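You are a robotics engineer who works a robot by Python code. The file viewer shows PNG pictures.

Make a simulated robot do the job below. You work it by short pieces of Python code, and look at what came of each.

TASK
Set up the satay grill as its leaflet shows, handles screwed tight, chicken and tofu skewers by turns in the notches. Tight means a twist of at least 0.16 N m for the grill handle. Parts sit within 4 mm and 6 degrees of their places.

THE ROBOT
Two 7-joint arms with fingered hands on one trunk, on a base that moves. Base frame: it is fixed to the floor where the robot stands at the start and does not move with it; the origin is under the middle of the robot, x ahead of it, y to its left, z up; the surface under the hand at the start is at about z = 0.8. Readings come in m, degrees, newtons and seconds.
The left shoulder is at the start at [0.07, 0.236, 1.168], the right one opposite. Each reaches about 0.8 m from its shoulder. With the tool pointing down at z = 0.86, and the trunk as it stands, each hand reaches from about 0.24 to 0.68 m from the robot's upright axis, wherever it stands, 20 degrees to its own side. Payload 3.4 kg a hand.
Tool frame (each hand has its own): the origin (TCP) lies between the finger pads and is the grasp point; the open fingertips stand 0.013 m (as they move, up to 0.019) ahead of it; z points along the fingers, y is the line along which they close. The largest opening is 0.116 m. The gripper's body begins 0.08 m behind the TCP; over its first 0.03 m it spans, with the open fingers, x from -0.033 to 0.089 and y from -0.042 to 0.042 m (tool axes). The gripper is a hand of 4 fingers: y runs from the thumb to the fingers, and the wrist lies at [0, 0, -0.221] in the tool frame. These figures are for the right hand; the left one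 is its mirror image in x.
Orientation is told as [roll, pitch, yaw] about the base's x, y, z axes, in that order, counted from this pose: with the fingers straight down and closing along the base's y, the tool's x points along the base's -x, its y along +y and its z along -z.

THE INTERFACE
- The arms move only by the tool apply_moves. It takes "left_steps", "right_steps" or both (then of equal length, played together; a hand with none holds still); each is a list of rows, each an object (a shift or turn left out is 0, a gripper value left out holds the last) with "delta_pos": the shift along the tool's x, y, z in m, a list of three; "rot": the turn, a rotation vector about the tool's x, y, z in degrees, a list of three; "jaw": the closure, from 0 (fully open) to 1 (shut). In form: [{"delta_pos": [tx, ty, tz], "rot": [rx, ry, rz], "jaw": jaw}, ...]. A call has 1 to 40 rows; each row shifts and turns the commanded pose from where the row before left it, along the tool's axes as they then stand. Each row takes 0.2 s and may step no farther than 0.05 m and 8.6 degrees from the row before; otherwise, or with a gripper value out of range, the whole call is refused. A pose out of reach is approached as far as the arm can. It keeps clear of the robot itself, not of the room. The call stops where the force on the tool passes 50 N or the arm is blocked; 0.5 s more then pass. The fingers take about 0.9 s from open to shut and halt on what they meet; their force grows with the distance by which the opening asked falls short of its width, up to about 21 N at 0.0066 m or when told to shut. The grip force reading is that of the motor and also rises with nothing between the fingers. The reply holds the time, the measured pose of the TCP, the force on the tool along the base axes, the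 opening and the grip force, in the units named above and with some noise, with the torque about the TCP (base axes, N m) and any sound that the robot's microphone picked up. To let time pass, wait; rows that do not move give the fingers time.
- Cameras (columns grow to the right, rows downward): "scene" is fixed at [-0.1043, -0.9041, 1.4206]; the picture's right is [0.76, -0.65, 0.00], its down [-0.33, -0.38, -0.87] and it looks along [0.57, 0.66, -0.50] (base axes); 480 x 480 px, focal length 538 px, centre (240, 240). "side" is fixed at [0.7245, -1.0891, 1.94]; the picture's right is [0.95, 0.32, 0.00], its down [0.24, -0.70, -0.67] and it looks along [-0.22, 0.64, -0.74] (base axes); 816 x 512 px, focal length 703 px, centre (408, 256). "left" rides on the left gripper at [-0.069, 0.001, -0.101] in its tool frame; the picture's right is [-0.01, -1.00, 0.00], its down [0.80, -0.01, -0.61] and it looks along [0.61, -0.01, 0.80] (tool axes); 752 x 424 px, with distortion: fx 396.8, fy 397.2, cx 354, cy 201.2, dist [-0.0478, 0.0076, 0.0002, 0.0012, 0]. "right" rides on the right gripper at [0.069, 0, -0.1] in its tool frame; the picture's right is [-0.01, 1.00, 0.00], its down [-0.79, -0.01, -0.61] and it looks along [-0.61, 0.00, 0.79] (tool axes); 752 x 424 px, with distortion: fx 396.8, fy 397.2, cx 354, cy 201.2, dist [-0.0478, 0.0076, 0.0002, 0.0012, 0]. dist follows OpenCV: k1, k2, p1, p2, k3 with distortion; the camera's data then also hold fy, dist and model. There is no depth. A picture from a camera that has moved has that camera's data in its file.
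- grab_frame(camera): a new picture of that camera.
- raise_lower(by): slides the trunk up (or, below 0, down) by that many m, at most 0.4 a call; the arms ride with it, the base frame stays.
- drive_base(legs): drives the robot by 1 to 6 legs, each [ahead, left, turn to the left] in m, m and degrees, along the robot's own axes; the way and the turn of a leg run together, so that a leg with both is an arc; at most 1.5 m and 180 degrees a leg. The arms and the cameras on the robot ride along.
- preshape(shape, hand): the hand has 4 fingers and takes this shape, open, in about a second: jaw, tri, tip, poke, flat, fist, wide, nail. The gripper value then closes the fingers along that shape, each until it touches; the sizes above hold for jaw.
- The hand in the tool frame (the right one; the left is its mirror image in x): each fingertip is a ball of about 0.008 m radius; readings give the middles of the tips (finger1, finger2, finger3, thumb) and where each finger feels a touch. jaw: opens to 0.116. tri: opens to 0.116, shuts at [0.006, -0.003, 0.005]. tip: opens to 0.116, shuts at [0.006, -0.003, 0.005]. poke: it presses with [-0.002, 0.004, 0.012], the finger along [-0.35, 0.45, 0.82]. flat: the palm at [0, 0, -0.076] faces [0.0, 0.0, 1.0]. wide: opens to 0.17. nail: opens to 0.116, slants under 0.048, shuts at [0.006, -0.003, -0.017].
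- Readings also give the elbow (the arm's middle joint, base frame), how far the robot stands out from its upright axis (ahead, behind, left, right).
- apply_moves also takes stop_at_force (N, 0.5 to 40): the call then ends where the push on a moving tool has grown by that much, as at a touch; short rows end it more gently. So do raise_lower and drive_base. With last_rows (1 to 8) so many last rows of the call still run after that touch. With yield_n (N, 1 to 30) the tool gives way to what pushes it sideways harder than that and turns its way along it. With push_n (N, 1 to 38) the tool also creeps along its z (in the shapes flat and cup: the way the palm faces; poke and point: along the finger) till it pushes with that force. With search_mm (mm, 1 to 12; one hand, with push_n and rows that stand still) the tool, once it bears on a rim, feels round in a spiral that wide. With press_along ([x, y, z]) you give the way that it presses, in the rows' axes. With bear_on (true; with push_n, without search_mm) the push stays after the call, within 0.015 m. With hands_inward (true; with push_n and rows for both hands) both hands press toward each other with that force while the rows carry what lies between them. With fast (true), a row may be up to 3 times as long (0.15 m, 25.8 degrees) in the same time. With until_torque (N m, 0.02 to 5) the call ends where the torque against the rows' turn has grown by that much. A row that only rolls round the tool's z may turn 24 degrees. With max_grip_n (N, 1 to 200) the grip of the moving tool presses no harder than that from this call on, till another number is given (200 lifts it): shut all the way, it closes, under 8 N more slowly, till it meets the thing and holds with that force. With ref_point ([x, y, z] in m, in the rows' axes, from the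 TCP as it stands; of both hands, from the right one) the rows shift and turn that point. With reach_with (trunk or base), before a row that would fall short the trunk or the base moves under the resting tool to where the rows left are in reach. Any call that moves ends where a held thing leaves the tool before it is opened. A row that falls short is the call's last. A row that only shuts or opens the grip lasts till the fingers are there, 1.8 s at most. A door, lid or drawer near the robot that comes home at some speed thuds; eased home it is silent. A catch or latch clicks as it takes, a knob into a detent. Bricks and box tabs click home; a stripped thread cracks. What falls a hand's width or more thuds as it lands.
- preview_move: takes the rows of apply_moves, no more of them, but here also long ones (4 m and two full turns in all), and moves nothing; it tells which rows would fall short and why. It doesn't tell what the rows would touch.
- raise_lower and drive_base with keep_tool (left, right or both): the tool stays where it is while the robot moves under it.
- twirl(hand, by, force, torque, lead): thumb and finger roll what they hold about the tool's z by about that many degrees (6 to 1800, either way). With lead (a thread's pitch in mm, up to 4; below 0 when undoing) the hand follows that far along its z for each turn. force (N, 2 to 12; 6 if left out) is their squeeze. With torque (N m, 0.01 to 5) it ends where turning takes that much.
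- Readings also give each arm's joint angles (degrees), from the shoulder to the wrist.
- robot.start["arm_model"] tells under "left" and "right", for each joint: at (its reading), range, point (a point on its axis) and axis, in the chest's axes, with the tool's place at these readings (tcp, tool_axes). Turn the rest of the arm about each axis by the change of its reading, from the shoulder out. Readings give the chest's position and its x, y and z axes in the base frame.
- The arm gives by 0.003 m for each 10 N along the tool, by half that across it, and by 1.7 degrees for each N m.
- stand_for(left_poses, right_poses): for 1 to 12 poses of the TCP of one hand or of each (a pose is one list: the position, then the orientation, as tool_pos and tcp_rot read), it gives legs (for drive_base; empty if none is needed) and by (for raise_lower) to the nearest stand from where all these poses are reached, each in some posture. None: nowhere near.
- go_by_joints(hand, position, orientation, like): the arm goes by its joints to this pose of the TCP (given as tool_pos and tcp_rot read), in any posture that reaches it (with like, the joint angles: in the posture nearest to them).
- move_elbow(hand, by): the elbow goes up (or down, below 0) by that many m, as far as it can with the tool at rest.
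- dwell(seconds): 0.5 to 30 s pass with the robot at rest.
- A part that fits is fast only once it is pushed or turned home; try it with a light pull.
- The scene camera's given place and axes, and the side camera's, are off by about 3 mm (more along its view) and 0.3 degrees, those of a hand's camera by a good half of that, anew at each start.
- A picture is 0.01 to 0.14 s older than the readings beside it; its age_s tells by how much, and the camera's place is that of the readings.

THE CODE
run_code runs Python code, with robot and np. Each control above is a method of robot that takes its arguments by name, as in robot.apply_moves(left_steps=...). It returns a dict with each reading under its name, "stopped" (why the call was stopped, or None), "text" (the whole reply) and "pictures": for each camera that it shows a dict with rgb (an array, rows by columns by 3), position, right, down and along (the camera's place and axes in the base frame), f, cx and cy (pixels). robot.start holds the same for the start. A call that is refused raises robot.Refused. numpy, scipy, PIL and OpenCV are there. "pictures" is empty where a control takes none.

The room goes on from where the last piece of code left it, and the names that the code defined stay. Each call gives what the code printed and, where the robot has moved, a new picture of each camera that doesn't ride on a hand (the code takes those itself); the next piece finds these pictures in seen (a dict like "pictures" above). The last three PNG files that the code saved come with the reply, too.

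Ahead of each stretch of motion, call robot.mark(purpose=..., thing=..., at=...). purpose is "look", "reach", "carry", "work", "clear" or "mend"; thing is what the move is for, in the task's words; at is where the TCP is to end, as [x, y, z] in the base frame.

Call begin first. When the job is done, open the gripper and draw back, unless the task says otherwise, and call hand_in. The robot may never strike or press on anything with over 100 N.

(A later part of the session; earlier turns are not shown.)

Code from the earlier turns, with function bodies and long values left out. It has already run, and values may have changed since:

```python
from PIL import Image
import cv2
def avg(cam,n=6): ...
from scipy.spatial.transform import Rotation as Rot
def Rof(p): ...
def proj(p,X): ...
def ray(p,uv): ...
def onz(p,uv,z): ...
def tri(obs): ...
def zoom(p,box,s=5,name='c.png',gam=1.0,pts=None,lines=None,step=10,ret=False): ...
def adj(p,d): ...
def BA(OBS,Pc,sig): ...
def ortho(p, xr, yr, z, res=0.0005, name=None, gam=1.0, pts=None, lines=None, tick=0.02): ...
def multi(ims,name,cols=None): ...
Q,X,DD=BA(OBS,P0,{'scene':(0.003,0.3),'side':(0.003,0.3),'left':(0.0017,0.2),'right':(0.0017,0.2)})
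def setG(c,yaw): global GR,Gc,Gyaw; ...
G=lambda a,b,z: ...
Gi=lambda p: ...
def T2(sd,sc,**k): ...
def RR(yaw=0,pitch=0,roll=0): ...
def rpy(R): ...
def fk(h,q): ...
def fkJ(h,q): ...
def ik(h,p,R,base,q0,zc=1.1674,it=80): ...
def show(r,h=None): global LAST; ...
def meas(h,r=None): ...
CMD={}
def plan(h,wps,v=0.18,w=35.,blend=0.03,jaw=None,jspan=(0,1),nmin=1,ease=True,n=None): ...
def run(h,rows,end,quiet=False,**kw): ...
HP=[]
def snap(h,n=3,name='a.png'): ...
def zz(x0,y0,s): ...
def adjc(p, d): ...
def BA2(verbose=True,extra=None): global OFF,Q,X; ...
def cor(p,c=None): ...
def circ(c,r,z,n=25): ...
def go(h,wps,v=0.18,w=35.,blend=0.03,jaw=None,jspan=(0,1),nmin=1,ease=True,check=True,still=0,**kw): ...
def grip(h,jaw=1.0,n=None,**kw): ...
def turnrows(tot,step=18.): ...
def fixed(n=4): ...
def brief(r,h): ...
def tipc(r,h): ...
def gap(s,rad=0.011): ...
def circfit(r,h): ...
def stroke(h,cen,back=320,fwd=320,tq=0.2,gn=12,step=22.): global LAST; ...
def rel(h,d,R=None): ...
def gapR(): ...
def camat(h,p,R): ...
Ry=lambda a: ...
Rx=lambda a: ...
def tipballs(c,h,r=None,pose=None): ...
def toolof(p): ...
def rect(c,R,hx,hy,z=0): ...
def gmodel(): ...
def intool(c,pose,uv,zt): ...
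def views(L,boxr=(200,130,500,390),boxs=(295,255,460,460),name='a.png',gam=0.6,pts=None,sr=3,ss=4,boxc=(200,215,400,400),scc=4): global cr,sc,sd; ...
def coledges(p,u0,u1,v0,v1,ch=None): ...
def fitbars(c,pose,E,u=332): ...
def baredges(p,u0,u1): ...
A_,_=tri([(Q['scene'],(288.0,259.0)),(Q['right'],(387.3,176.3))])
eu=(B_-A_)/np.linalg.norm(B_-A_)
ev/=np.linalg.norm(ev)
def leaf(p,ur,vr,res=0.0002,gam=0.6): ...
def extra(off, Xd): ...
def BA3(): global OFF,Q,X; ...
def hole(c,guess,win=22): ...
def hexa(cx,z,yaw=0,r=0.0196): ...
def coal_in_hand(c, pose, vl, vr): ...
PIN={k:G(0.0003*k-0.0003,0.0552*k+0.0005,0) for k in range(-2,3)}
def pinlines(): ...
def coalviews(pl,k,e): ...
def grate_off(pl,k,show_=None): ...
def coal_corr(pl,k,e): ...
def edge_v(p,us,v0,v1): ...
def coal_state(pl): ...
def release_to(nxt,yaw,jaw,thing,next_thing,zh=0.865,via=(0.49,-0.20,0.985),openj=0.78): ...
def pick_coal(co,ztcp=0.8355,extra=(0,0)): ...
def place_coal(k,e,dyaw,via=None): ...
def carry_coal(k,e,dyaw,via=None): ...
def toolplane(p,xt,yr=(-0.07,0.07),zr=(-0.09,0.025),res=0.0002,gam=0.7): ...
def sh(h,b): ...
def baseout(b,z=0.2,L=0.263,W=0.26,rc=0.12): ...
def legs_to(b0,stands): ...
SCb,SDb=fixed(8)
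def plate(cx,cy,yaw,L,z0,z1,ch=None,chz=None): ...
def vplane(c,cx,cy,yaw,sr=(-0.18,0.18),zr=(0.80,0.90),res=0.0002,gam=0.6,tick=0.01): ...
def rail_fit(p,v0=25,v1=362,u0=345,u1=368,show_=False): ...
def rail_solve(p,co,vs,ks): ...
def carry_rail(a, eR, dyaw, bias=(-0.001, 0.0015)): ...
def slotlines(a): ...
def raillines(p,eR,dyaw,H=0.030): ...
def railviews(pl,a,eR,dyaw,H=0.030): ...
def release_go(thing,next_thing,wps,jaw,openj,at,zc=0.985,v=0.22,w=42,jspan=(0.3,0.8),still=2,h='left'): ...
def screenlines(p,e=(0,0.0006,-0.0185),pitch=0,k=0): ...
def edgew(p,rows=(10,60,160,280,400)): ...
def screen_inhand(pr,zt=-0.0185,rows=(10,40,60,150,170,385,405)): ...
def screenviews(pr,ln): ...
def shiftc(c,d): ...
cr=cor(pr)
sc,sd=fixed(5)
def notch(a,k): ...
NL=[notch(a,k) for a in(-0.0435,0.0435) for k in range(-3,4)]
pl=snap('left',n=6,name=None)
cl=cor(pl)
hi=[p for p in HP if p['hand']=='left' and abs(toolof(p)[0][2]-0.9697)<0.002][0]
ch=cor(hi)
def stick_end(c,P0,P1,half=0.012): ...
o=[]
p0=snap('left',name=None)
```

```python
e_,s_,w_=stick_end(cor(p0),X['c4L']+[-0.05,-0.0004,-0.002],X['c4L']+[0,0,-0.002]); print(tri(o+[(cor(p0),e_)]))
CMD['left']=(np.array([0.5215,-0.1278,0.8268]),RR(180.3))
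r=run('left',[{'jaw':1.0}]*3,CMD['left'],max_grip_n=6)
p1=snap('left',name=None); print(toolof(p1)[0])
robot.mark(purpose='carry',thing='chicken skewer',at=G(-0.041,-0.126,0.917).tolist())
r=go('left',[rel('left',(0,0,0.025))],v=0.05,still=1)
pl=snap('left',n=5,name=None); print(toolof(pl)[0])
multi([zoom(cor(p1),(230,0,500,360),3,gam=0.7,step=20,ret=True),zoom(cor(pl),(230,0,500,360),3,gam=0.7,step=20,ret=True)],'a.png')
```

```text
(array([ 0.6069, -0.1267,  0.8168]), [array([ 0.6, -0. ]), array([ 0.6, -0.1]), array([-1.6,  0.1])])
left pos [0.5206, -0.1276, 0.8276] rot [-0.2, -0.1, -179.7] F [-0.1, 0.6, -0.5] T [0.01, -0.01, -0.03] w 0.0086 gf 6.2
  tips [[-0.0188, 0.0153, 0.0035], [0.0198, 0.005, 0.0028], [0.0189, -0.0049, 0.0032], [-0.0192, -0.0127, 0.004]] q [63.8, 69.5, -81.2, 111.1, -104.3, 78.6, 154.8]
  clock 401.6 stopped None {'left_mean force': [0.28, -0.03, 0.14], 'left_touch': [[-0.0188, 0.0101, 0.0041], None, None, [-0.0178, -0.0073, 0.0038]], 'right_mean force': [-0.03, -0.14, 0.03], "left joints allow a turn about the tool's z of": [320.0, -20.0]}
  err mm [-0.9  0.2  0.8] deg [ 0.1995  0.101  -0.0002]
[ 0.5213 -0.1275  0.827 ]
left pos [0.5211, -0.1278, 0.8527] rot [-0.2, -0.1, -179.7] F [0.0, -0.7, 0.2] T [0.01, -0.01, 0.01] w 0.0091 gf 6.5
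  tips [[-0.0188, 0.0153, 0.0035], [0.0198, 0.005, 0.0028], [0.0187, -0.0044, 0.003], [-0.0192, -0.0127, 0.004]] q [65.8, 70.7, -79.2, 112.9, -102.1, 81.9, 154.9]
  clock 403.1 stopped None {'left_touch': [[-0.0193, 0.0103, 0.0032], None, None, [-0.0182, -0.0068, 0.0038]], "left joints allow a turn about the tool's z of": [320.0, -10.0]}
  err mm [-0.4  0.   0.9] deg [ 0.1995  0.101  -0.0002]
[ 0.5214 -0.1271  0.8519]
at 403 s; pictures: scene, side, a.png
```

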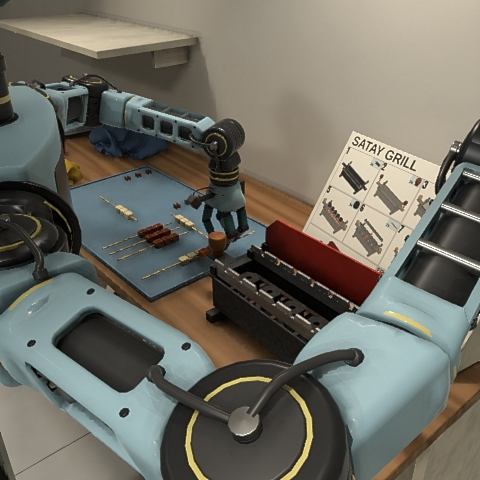

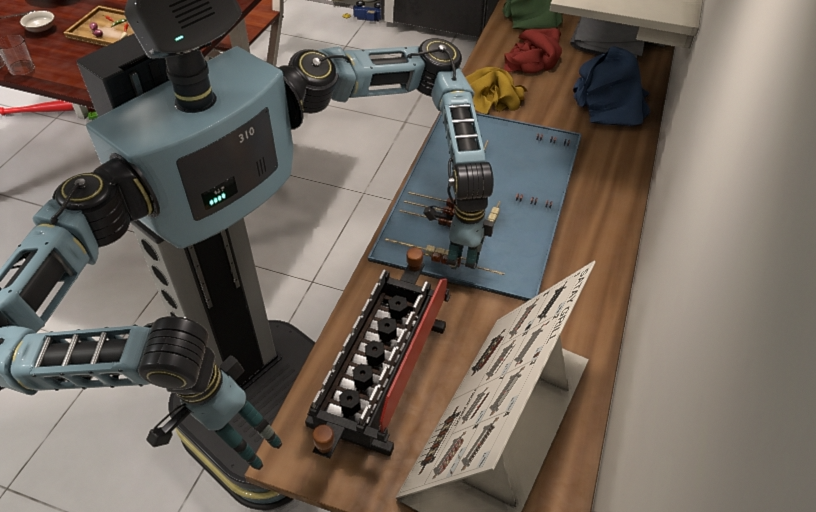

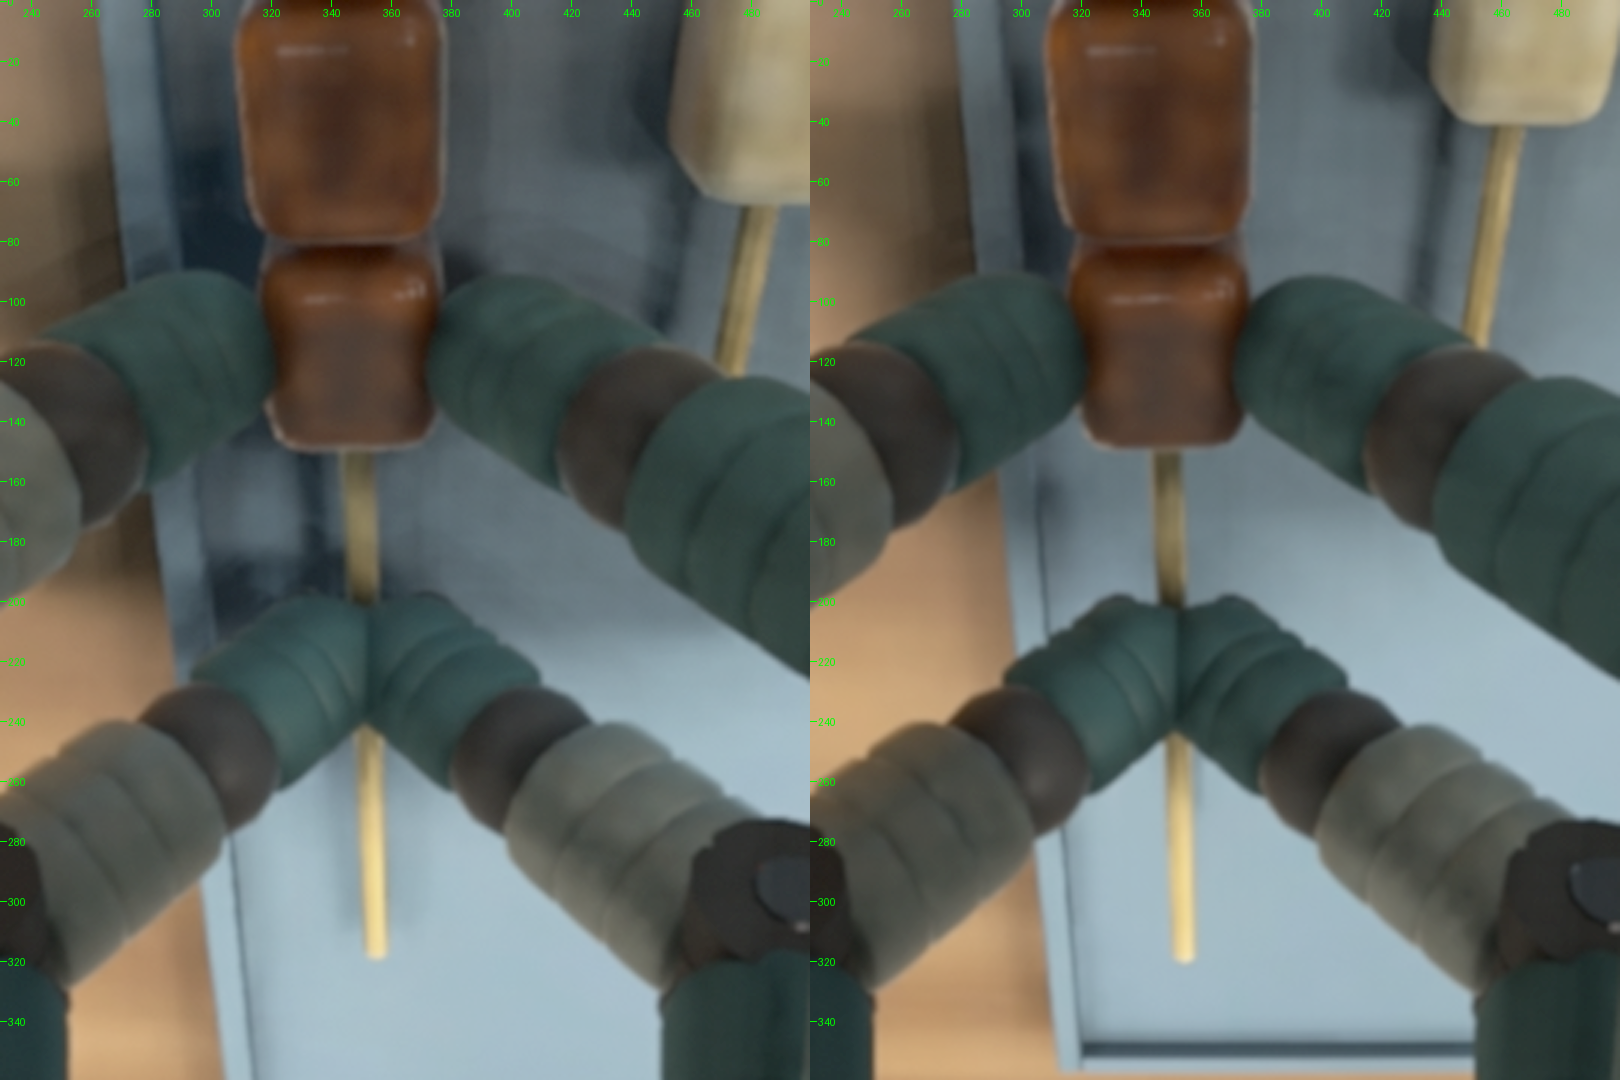

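```python
PLc4h=pl
print(A_,eu,ev)
cands=[]
for i,p in enumerate(HP):
    c=cor(p); P=onz(SCb,[[415,322]],0.86) if False else None
# find the top view's centre on the leaflet plane from the scene picture
n_=np.cross(eu,ev); v=ray(SCb,[[415,322]])[0]; t=((A_-SCb['position'])@n_)/(v@n_); Pc=SCb['position']+t*v; uc,vc=(Pc-A_)@eu,(Pc-A_)@ev; print(Pc,uc,vc)
for i,p in enumerate(HP):
    c=cor(p); uv=proj(c,Pc)[0]; d=Pc-c['position']; dist=np.linalg.norm(d)
    if d@c['along']>0.05 and 30<uv[0]<720 and 30<uv[1]<400: cands.append((dist/abs(d@n_/dist)**0.5,i,p['hand'],uv.round(0)))
cands.sort(key=lambda a:a[0]); seen_=[]; ims=[]
for s,i,h,uv in cands:
    if any(np.abs(uv-u).max()<15 and h==hh for u,hh in seen_): continue
    seen_.append((uv,h)); print(round(s,3),i,h,uv); ims.append(leaf(cor(HP[i]),(uc-0.06,uc+0.06),(vc-0.045,vc+0.045),res=0.00025))
    if len(ims)==15: break
ims.append(leaf(SCb,(uc-0.06,uc+0.06),(vc-0.045,vc+0.045),res=0.00025))
multi(ims,'a.png',cols=4)
```

```text
[ 0.6183 -0.2214  0.8096] [-0.1583 -0.9874 -0.0083] [ 0.496  -0.0868  0.864 ]
[ 0.5894 -0.5497  0.8471] 0.32835849871674105 0.046489112422066936
0.255 51 left [689. 154.]
0.271 62 left [679. 276.]
0.288 59 left [639. 244.]
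0.323 67 left [631. 334.]
0.326 114 left [552. 297.]
0.339 66 left [608. 299.]
0.349 112 left [525. 251.]
0.353 106 left [677. 297.]
0.391 74 left [601. 392.]
0.402 73 left [584. 347.]
0.471 82 left [549. 388.]
0.49 99 left [588. 253.]
0.52 87 left [512. 299.]
0.524 13 right [203. 225.]
0.528 124 right [187. 215.]
at 403 s; pictures: a.png
```

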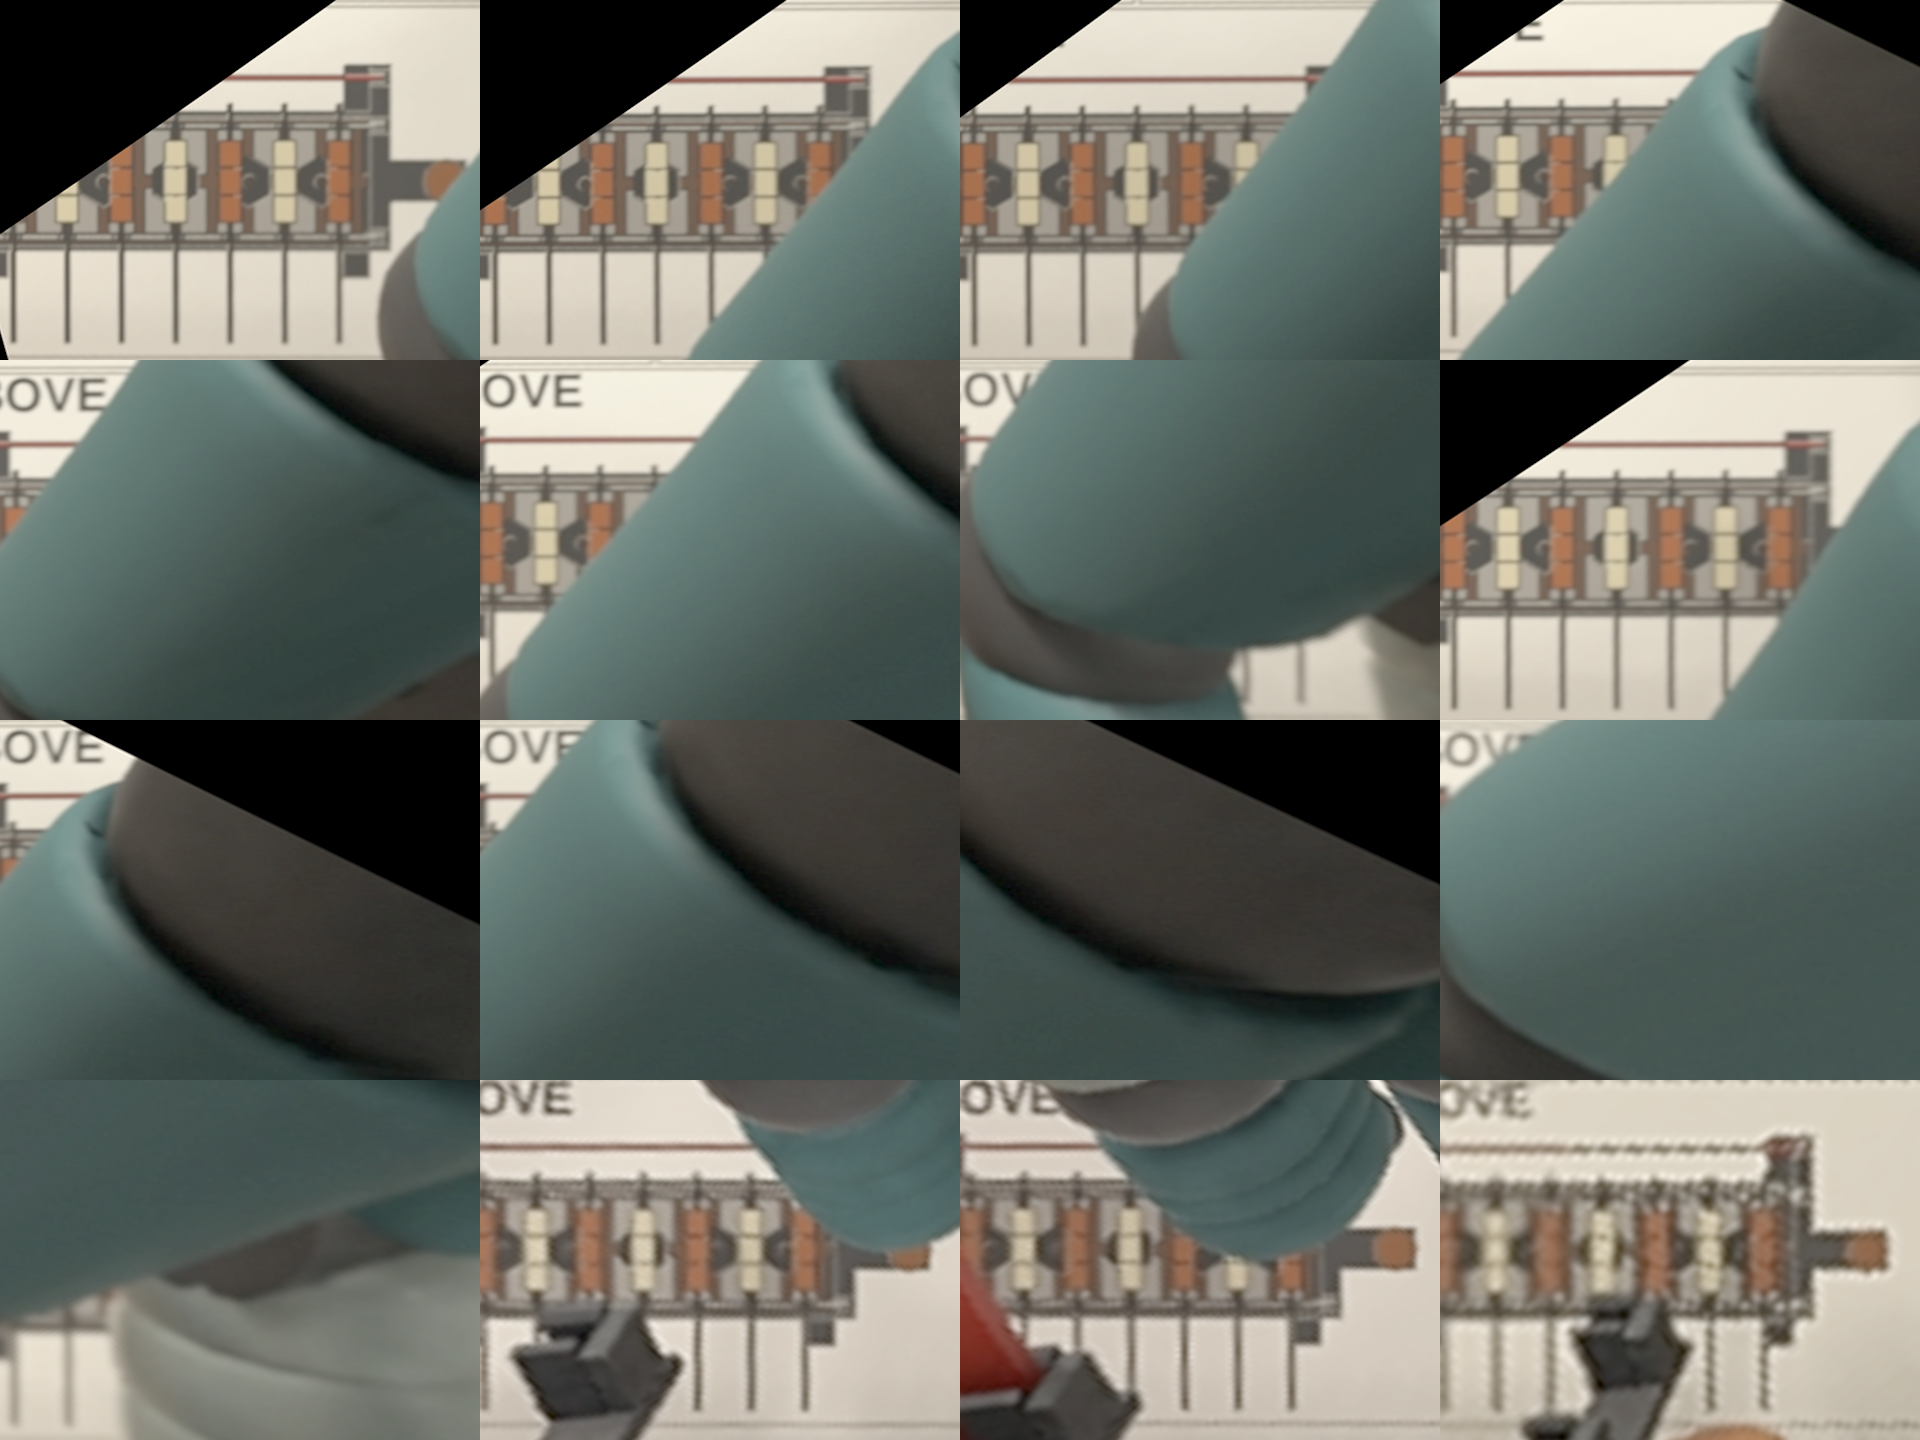

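```python
def sk_inhand(p,piv,Lp,ev=None):
    """piv: tool x,z of the pinch on the axis; Lp: from there to the long end. -> pinch point, unit vector to the long end (tool frame)"""
    c=cor(p); pt,Rt=toolof(p); T=lambda x,y,z:pt+Rt@np.array([x,y,z])
    x1=piv[0]+Lp
    e_,s_,w_=stick_end(c,T(x1-0.04,0,piv[1]),T(x1+0.004,0,piv[1]))
    o=Rt.T@(c['position']-pt); d=(ray(c,[e_])@Rt)[0]
    return e_,s_,o,d
e_,s_,o_,d_=sk_inhand(pl,(-0.019,0.011),0.1045); print(e_,s_)
cl=cor(pl); pose=toolof(pl)
cube=intool(cl,pose,[[345.8,118],[342.7,30]],0.006); print(cube*1000)
piv=np.array([-0.0195,cube[0,1],0.011])
ts=np.arange(0.15,0.25,0.0001); E=o_+ts[:,None]*d_+[0,0,0.001]; i=np.argmin(np.abs(np.linalg.norm(E-piv,axis=1)-0.1045)); E=E[i]; u=(E-piv)/0.1045; print(E*1000,np.degrees(u))
def sk_pose(E,u,b,zaxis,bias=(-0.0008,-0.0008)):
    """hand pose that puts the long end E (tool) at a=-125.3 with the stick level along the grill's a"""
    Rc=Rot.align_vectors([[1,0,0]],[u])[0].as_matrix()   # turns u onto tool x
    Rp=RR(Gyaw)@Rc
    return G(-0.1253,b,zaxis)-Rp@E+[bias[0],bias[1],0],Rp
tgt,Rp=sk_pose(E,u,-0.126,0.925); print(tgt,rpy(Rp))
p0=CMD['left'][0]
wps=[((0.51,-0.135,0.985),RR(150)),((0.45,-0.33,1.005),RR(75)),((tgt[0],tgt[1],0.99),Rp),(tgt,Rp)]
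go('left',wps,v=0.16,w=40,blend=0.035,check='only')
```

```text
[354.2995 319.762 ] [352.6705 263.4435]
[[-18.3289   1.8211   6.    ]
 [-42.1395   2.6213   6.    ]]
[84.8725 -1.9342 14.4998] [57.2259 -2.059   1.9189]
[ 0.3851 -0.5422  0.9366] [-0.0345  1.9193 -3.8292]
28 every row is in reach
left fingertips at the last pose, as now bent (base frame): [[0.405, -0.527, 0.933], [0.366, -0.535, 0.936], [0.365, -0.544, 0.936], [0.403, -0.556, 0.934]]
at 403 s; pictures: scene, side
```

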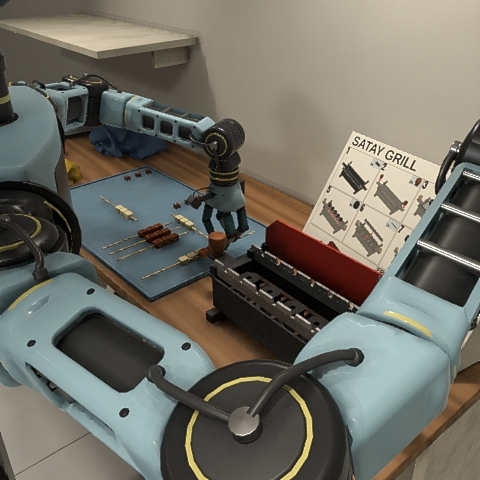

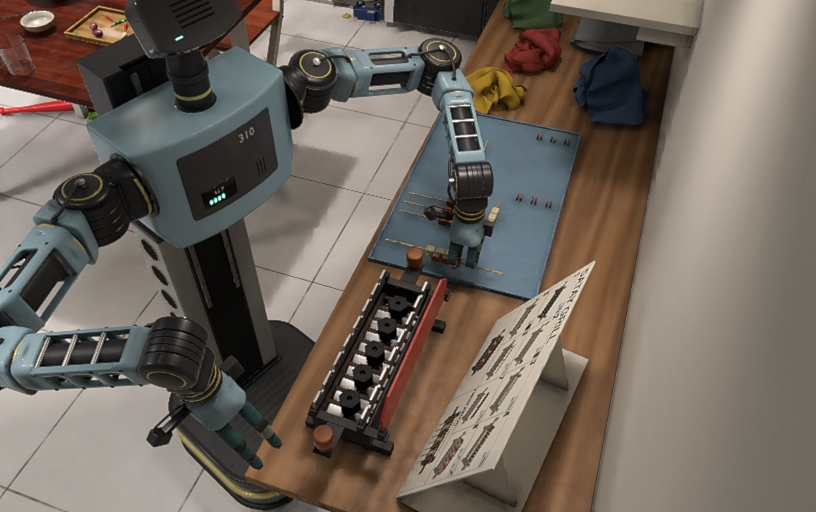

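```python
def sk_lines(p,E,u):
    pt,Rt=toolof(p); return [[pt+Rt@E,pt+Rt@(E-0.185*u)]]
def sk_views(pl,k,E=None,u=None,name='a.png',zt=0.9085):
    global cr,sd,cl
    cl=cor(pl); cr=cor(snap('right',n=5,name=None)); sd=cor(avg('side',5),'side'); b=k*0.042
    L=[notch(a,k) for a in(-0.0435,0.0435)]+(sk_lines(pl,E,u) if E is not None else [])
    P=[G(-0.1253,b,zt),G(0.0597,b,zt)]
    uv=proj(cr,P+[G(0,b,0.94)]); x0,y0=(uv.min(0)-14).astype(int); x1,y1=(uv.max(0)+14).astype(int); s=max(2,min(8,1200//(x1-x0)))
    I2=zoom(cr,(x0,y0,x1,min(y1,424)),s,gam=0.6,lines=L,pts=P,ret=True)
    uv=proj(sd,P+[G(0,b,0.94)]); x0,y0=(uv.min(0)-8).astype(int); x1,y1=(uv.max(0)+8).astype(int)
    I3=zoom(sd,(x0,y0,x1,y1),9,gam=0.6,lines=L,pts=P,ret=True)
    I1=zoom(shiftc(cl,(0.001,0.0008,0.003)),(260,0,450,424),3,gam=0.6,lines=L[:2],pts=P,step=20,ret=True)
    I=Image.new('RGB',(I1.width+max(I2.width,I3.width),max(I1.height,I2.height+I3.height))); I.paste(I1,(0,0)); I.paste(I2,(I1.width,0)); I.paste(I3,(I1.width,I2.height)); I.save(name)
r=go('left',wps,v=0.16,w=40,blend=0.035,still=2)
pl=snap('left',n=5,name=None); print(toolof(pl)[0]-tgt,rpy(toolof(pl)[1]))
sk_views(pl,-3,E,u)
```

```text
left pos [0.3843, -0.5423, 0.9384] rot [-0.1, 2.1, -3.6] F [0.1, 0.8, -0.9] T [-0.01, -0.01, 0.03] w 0.0068 gf 6.4
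  tips [[-0.0188, 0.0153, 0.0035], [0.0192, 0.0042, 0.002], [0.0187, -0.0044, 0.003], [-0.019, -0.0128, 0.0051]] q [86.3, -11.7, -85.6, 59.9, -93.8, 92.4, 0.0]
  clock 409.8 stopped None {'left_mean force': [-0.07, 0.0, -0.21], 'left_touch': [[-0.0195, 0.0093, 0.0059], None, None, [-0.0184, -0.0067, 0.0051]], 'right_mean force': [0.02, 0.04, 0.06], "left joints allow a turn about the tool's z of": [170.0, -170.0]}
  err mm [-0.7616 -0.0776  1.752 ] deg [-0.0536  0.1846  0.2315]
[-0.0017  0.0006  0.0014] [-0.1649  2.1841 -3.7963]
at 410 s; pictures: scene, side, a.png
```

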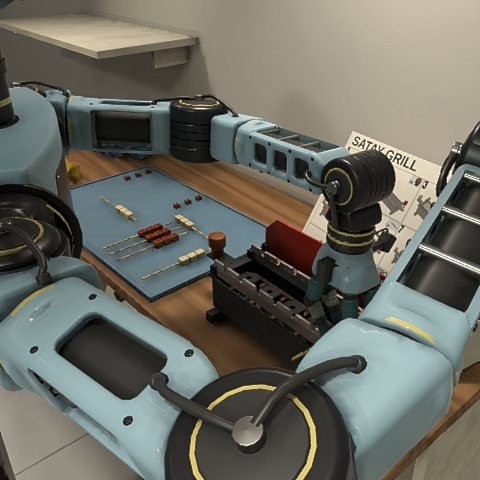

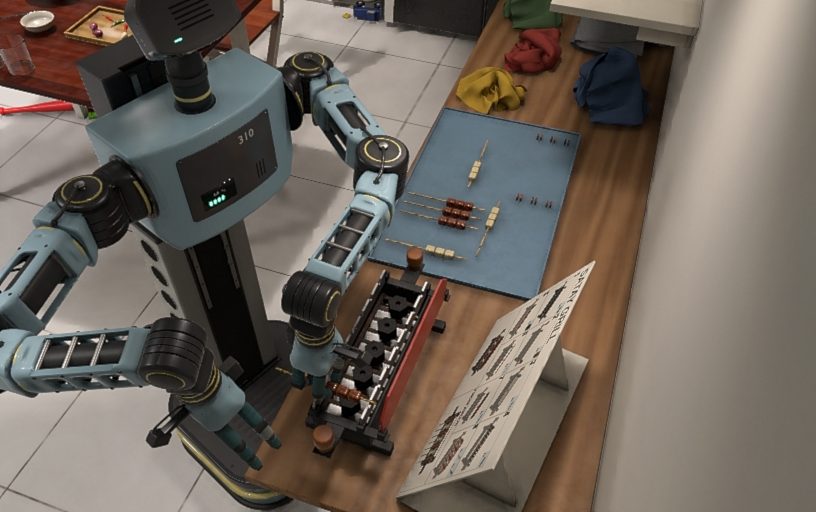

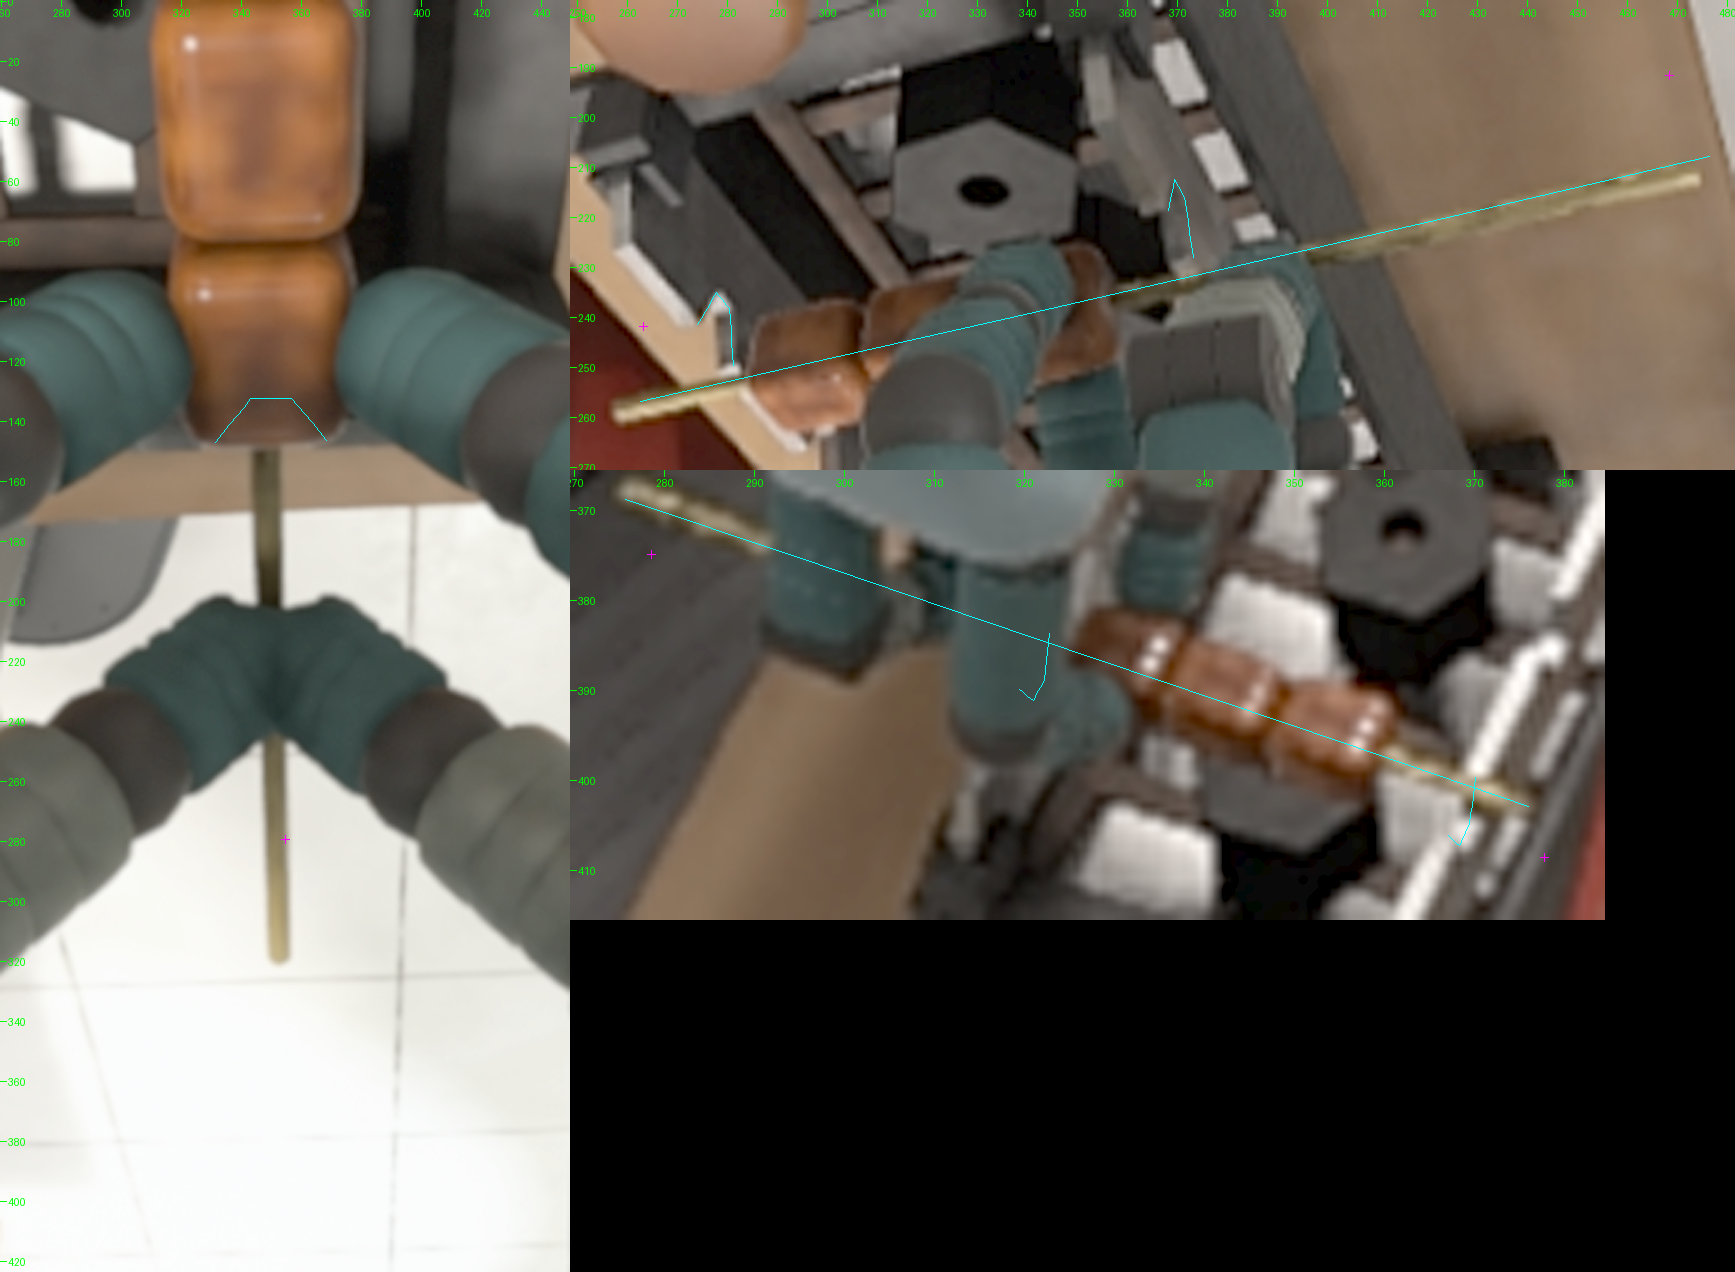

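```python
def gi(P): return (np.array(Gi(P))*1000).round(1)
for nm,a,b in [('long',(474.3,212.5),(274.8,367.7)),('short',(257.5,259.7),(377.3,402.9))]:
    P,res=tri([(cr,np.array(a)),(sd,np.array(b))]); print(nm,gi(P),res)
print([gi(P) for P in sk_lines(pl,E,u)[0]])
P,res=tri([(cr,np.array((474.3,212.5))),(sd,np.array((274.8,367.7))),(shiftc(cl,(0.001,0.0008,0.003)),np.array((352.7,319.5)))]); print(gi(P),res)
zoom(shiftc(cl,(0.001,0.0008,0.003)),(0,0,752,260),2,name='a.png',gam=0.6,lines=NL+[hexa(PIN[-2],0.879,Gyaw)]+slotlines(-0.0435),step=20)
```

```text
long [-126.  -129.8  934.2] [array([1.3, 0.7]), array([0.3, 0.5])]
short [  60.3 -128.1  929.6] [array([0.4, 0.4]), array([0. , 0.3])]
[array([-127.8, -126.4,  926.8]), array([  57.2, -126.3,  925.9])]
[-127.  -126.   930.5] [array([ 2.2, -0.3]), array([ 1.2, -0.2]), array([ 2.6, -0. ])]
at 410 s; pictures: a.png
```

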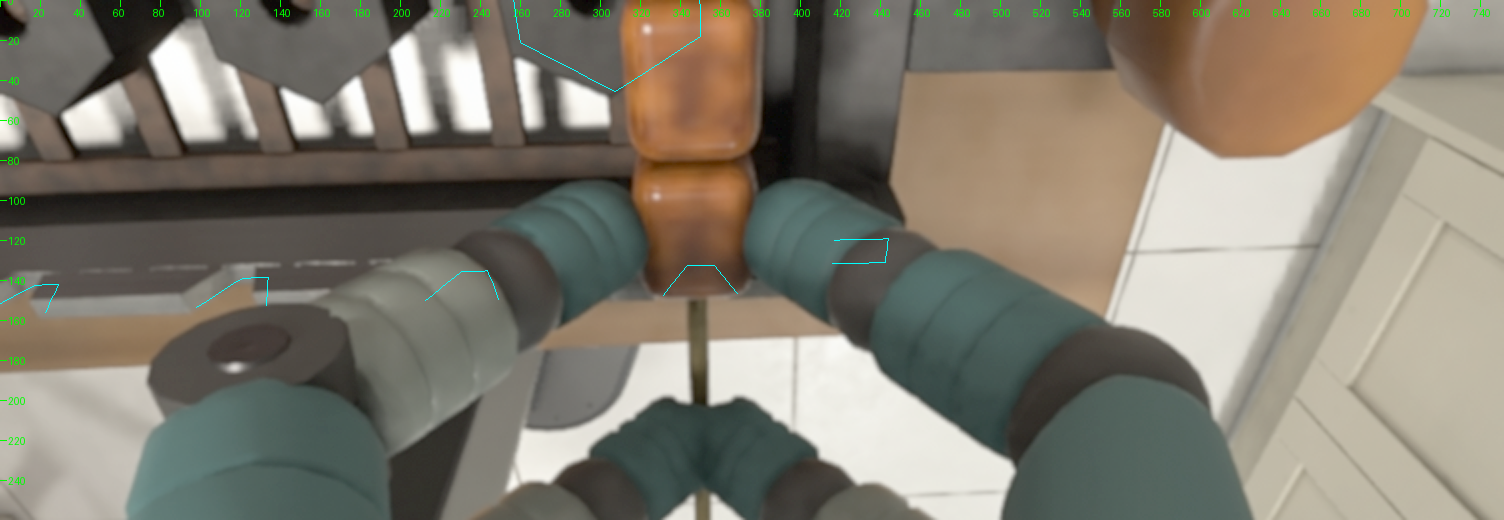

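```python
r=go('left',[rel('left',(0.0001,0.002,-0.007)),rel('left',(0.0001,0.002,-0.0225))],v=0.02,blend=0.002,stop_at_force=2.2)
pl=snap('left',n=5,name=None); print(toolof(pl)[0],rpy(toolof(pl)[1]))
sk_views(pl,-3,E,u)
```

```text
left pos [0.3866, -0.5401, 0.9178] rot [0.0, 2.1, -3.7] F [-1.1, -0.7, 0.2] T [0.02, -0.02, 0.01] w 0.0068 gf 5.9
  tips [[-0.0188, 0.0153, 0.0035], [0.0192, 0.0042, 0.002], [0.0187, -0.0044, 0.003], [-0.019, -0.0128, 0.0051]] q [84.4, -11.2, -87.1, 60.3, -94.8, 90.4, -0.1]
  clock 412.1 stopped stopped in row 8 (left hand): the force on the tool changed by as much as was asked; the commanded pose now lies on the row's line, as far along as the tool got {'left_touch': [[-0.0199, 0.0103, 0.0049], None, None, [-0.0182, -0.0068, 0.0058]], "left joints allow a turn about the tool's z of": [170.0, -170.0], 'stopped in row 8 (left hand)': "the force on the tool changed by as much as was asked; the commanded pose now lies on the row's line, as far along as the tool got"}
  text: ["left joints allow a turn about the tool's z of: [170.0, -170.0]", "stopped in row 8 (left hand): the force on the tool changed by as much as was asked; the commanded pose now lies on the row's line, as far along as the tool got"]
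[ 0.3841 -0.5398  0.9176] [-0.1185  2.2347 -3.8159]
at 412 s; pictures: scene, side, a.png
```

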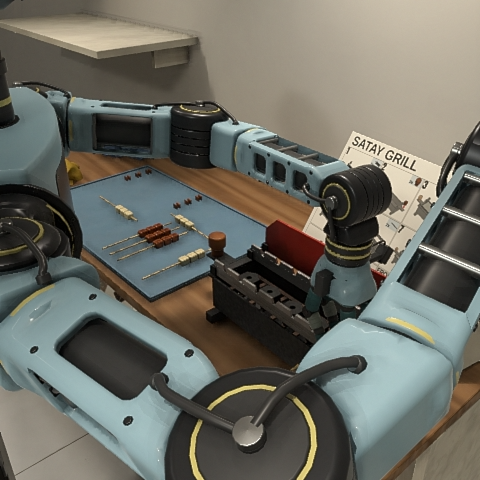

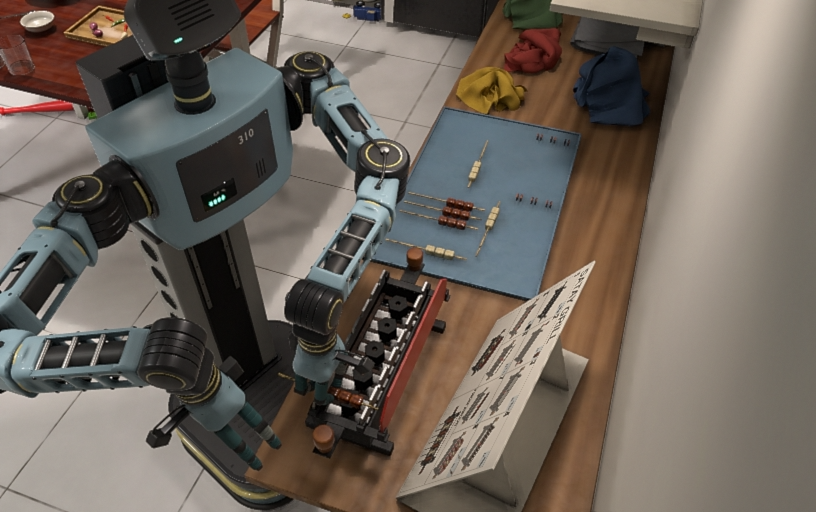

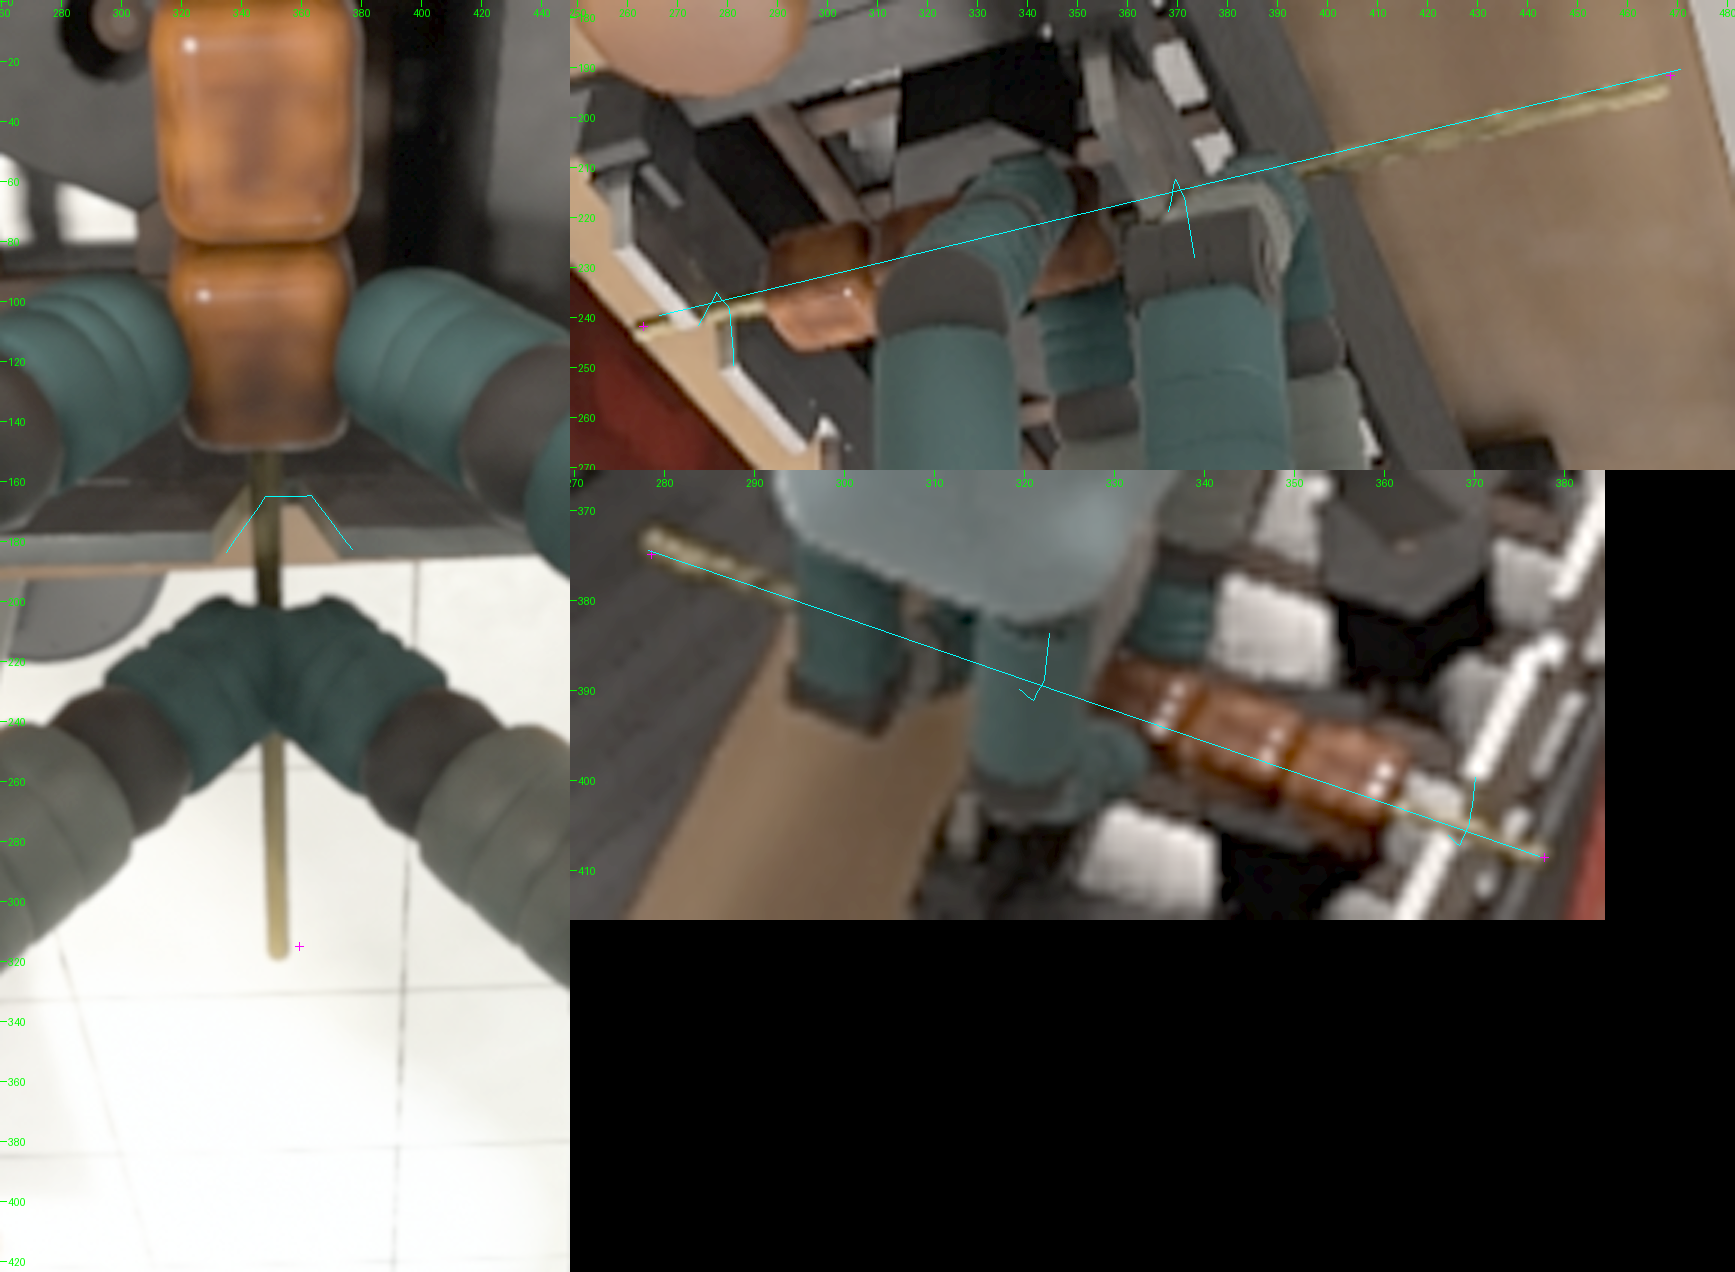

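```python
def sk_target(n):
    S,L=X[n+'S'],X[n+'L']; d=(L-S)[:2]; d/=np.linalg.norm(d); m=S[:2]+0.0597*d
    return m,np.degrees(np.arctan2(-d[1],-d[0]))
m,yw=sk_target('t1'); print(m,yw)
r=release_go('chicken skewer','tofu skewer',[((0.435,-0.21,0.98),RR(yw)),((m[0],m[1],0.93),None),((m[0],m[1],0.853),None)],0.79,0.82,(m[0],m[1],0.8245),zc=0.97,v=0.2)
pl=snap('left',n=6,name=None); cl=cor(pl); print(toolof(pl)[0],rpy(toolof(pl)[1]))
def sk_check(ks,name='b.png'):
    global cr,sd
    cr=cor(snap('right',n=5,name=None)); sd=cor(avg('side',5),'side')
    P=[G(a,k*0.042,0.9085) for k in ks for a in(-0.1253,0.0597)]
    I=[zoom(cr,(245,170,500,370),4,gam=0.6,pts=P,step=20,ret=True),zoom(sd,(270,255,450,425),5,gam=0.6,pts=P,step=20,ret=True)]
    J=Image.new('RGB',(I[0].width+I[1].width,850)); J.paste(I[0],(0,0)); J.paste(I[1],(I[0].width,0)); J.save(name)
sk_check([-3])
zoom(cl,(200,0,520,380),3,name='a.png',gam=0.8,step=20,lines=[[X['t1S']-[0,0,0.0025],X['t1L']-[0,0,0.0025]]])
```

```text
[ 0.4568 -0.0931] 0.5519807546717925
left pos [0.4591, -0.0929, 0.851] rot [0.0, 0.1, 0.8] F [0.6, -0.3, 0.1] T [0.05, 0.01, 0.0] w 0.0239 gf 0.1
  tips [[-0.0192, 0.0201, 0.0047], [0.0194, 0.0206, 0.0037], [0.0194, -0.0205, 0.0042], [-0.0186, -0.0201, 0.0047]] q [67.0, 84.0, -84.8, 128.7, -103.1, 77.8, -21.2]
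  clock 417.8 stopped None {'left_mean force': [0.3, -0.1, -0.05], 'right_mean force': [-0.31, 0.03, 0.26], "left joints allow a turn about the tool's z of": [150.0, -190.0]}
  err mm [ 2.3131  0.2316 -2.    ] deg [-0.0012  0.1     0.248 ]
[ 0.456  -0.0938  0.8516] [0.1263 0.2158 0.6118]
at 418 s; pictures: scene, side, b.png, a.png
```

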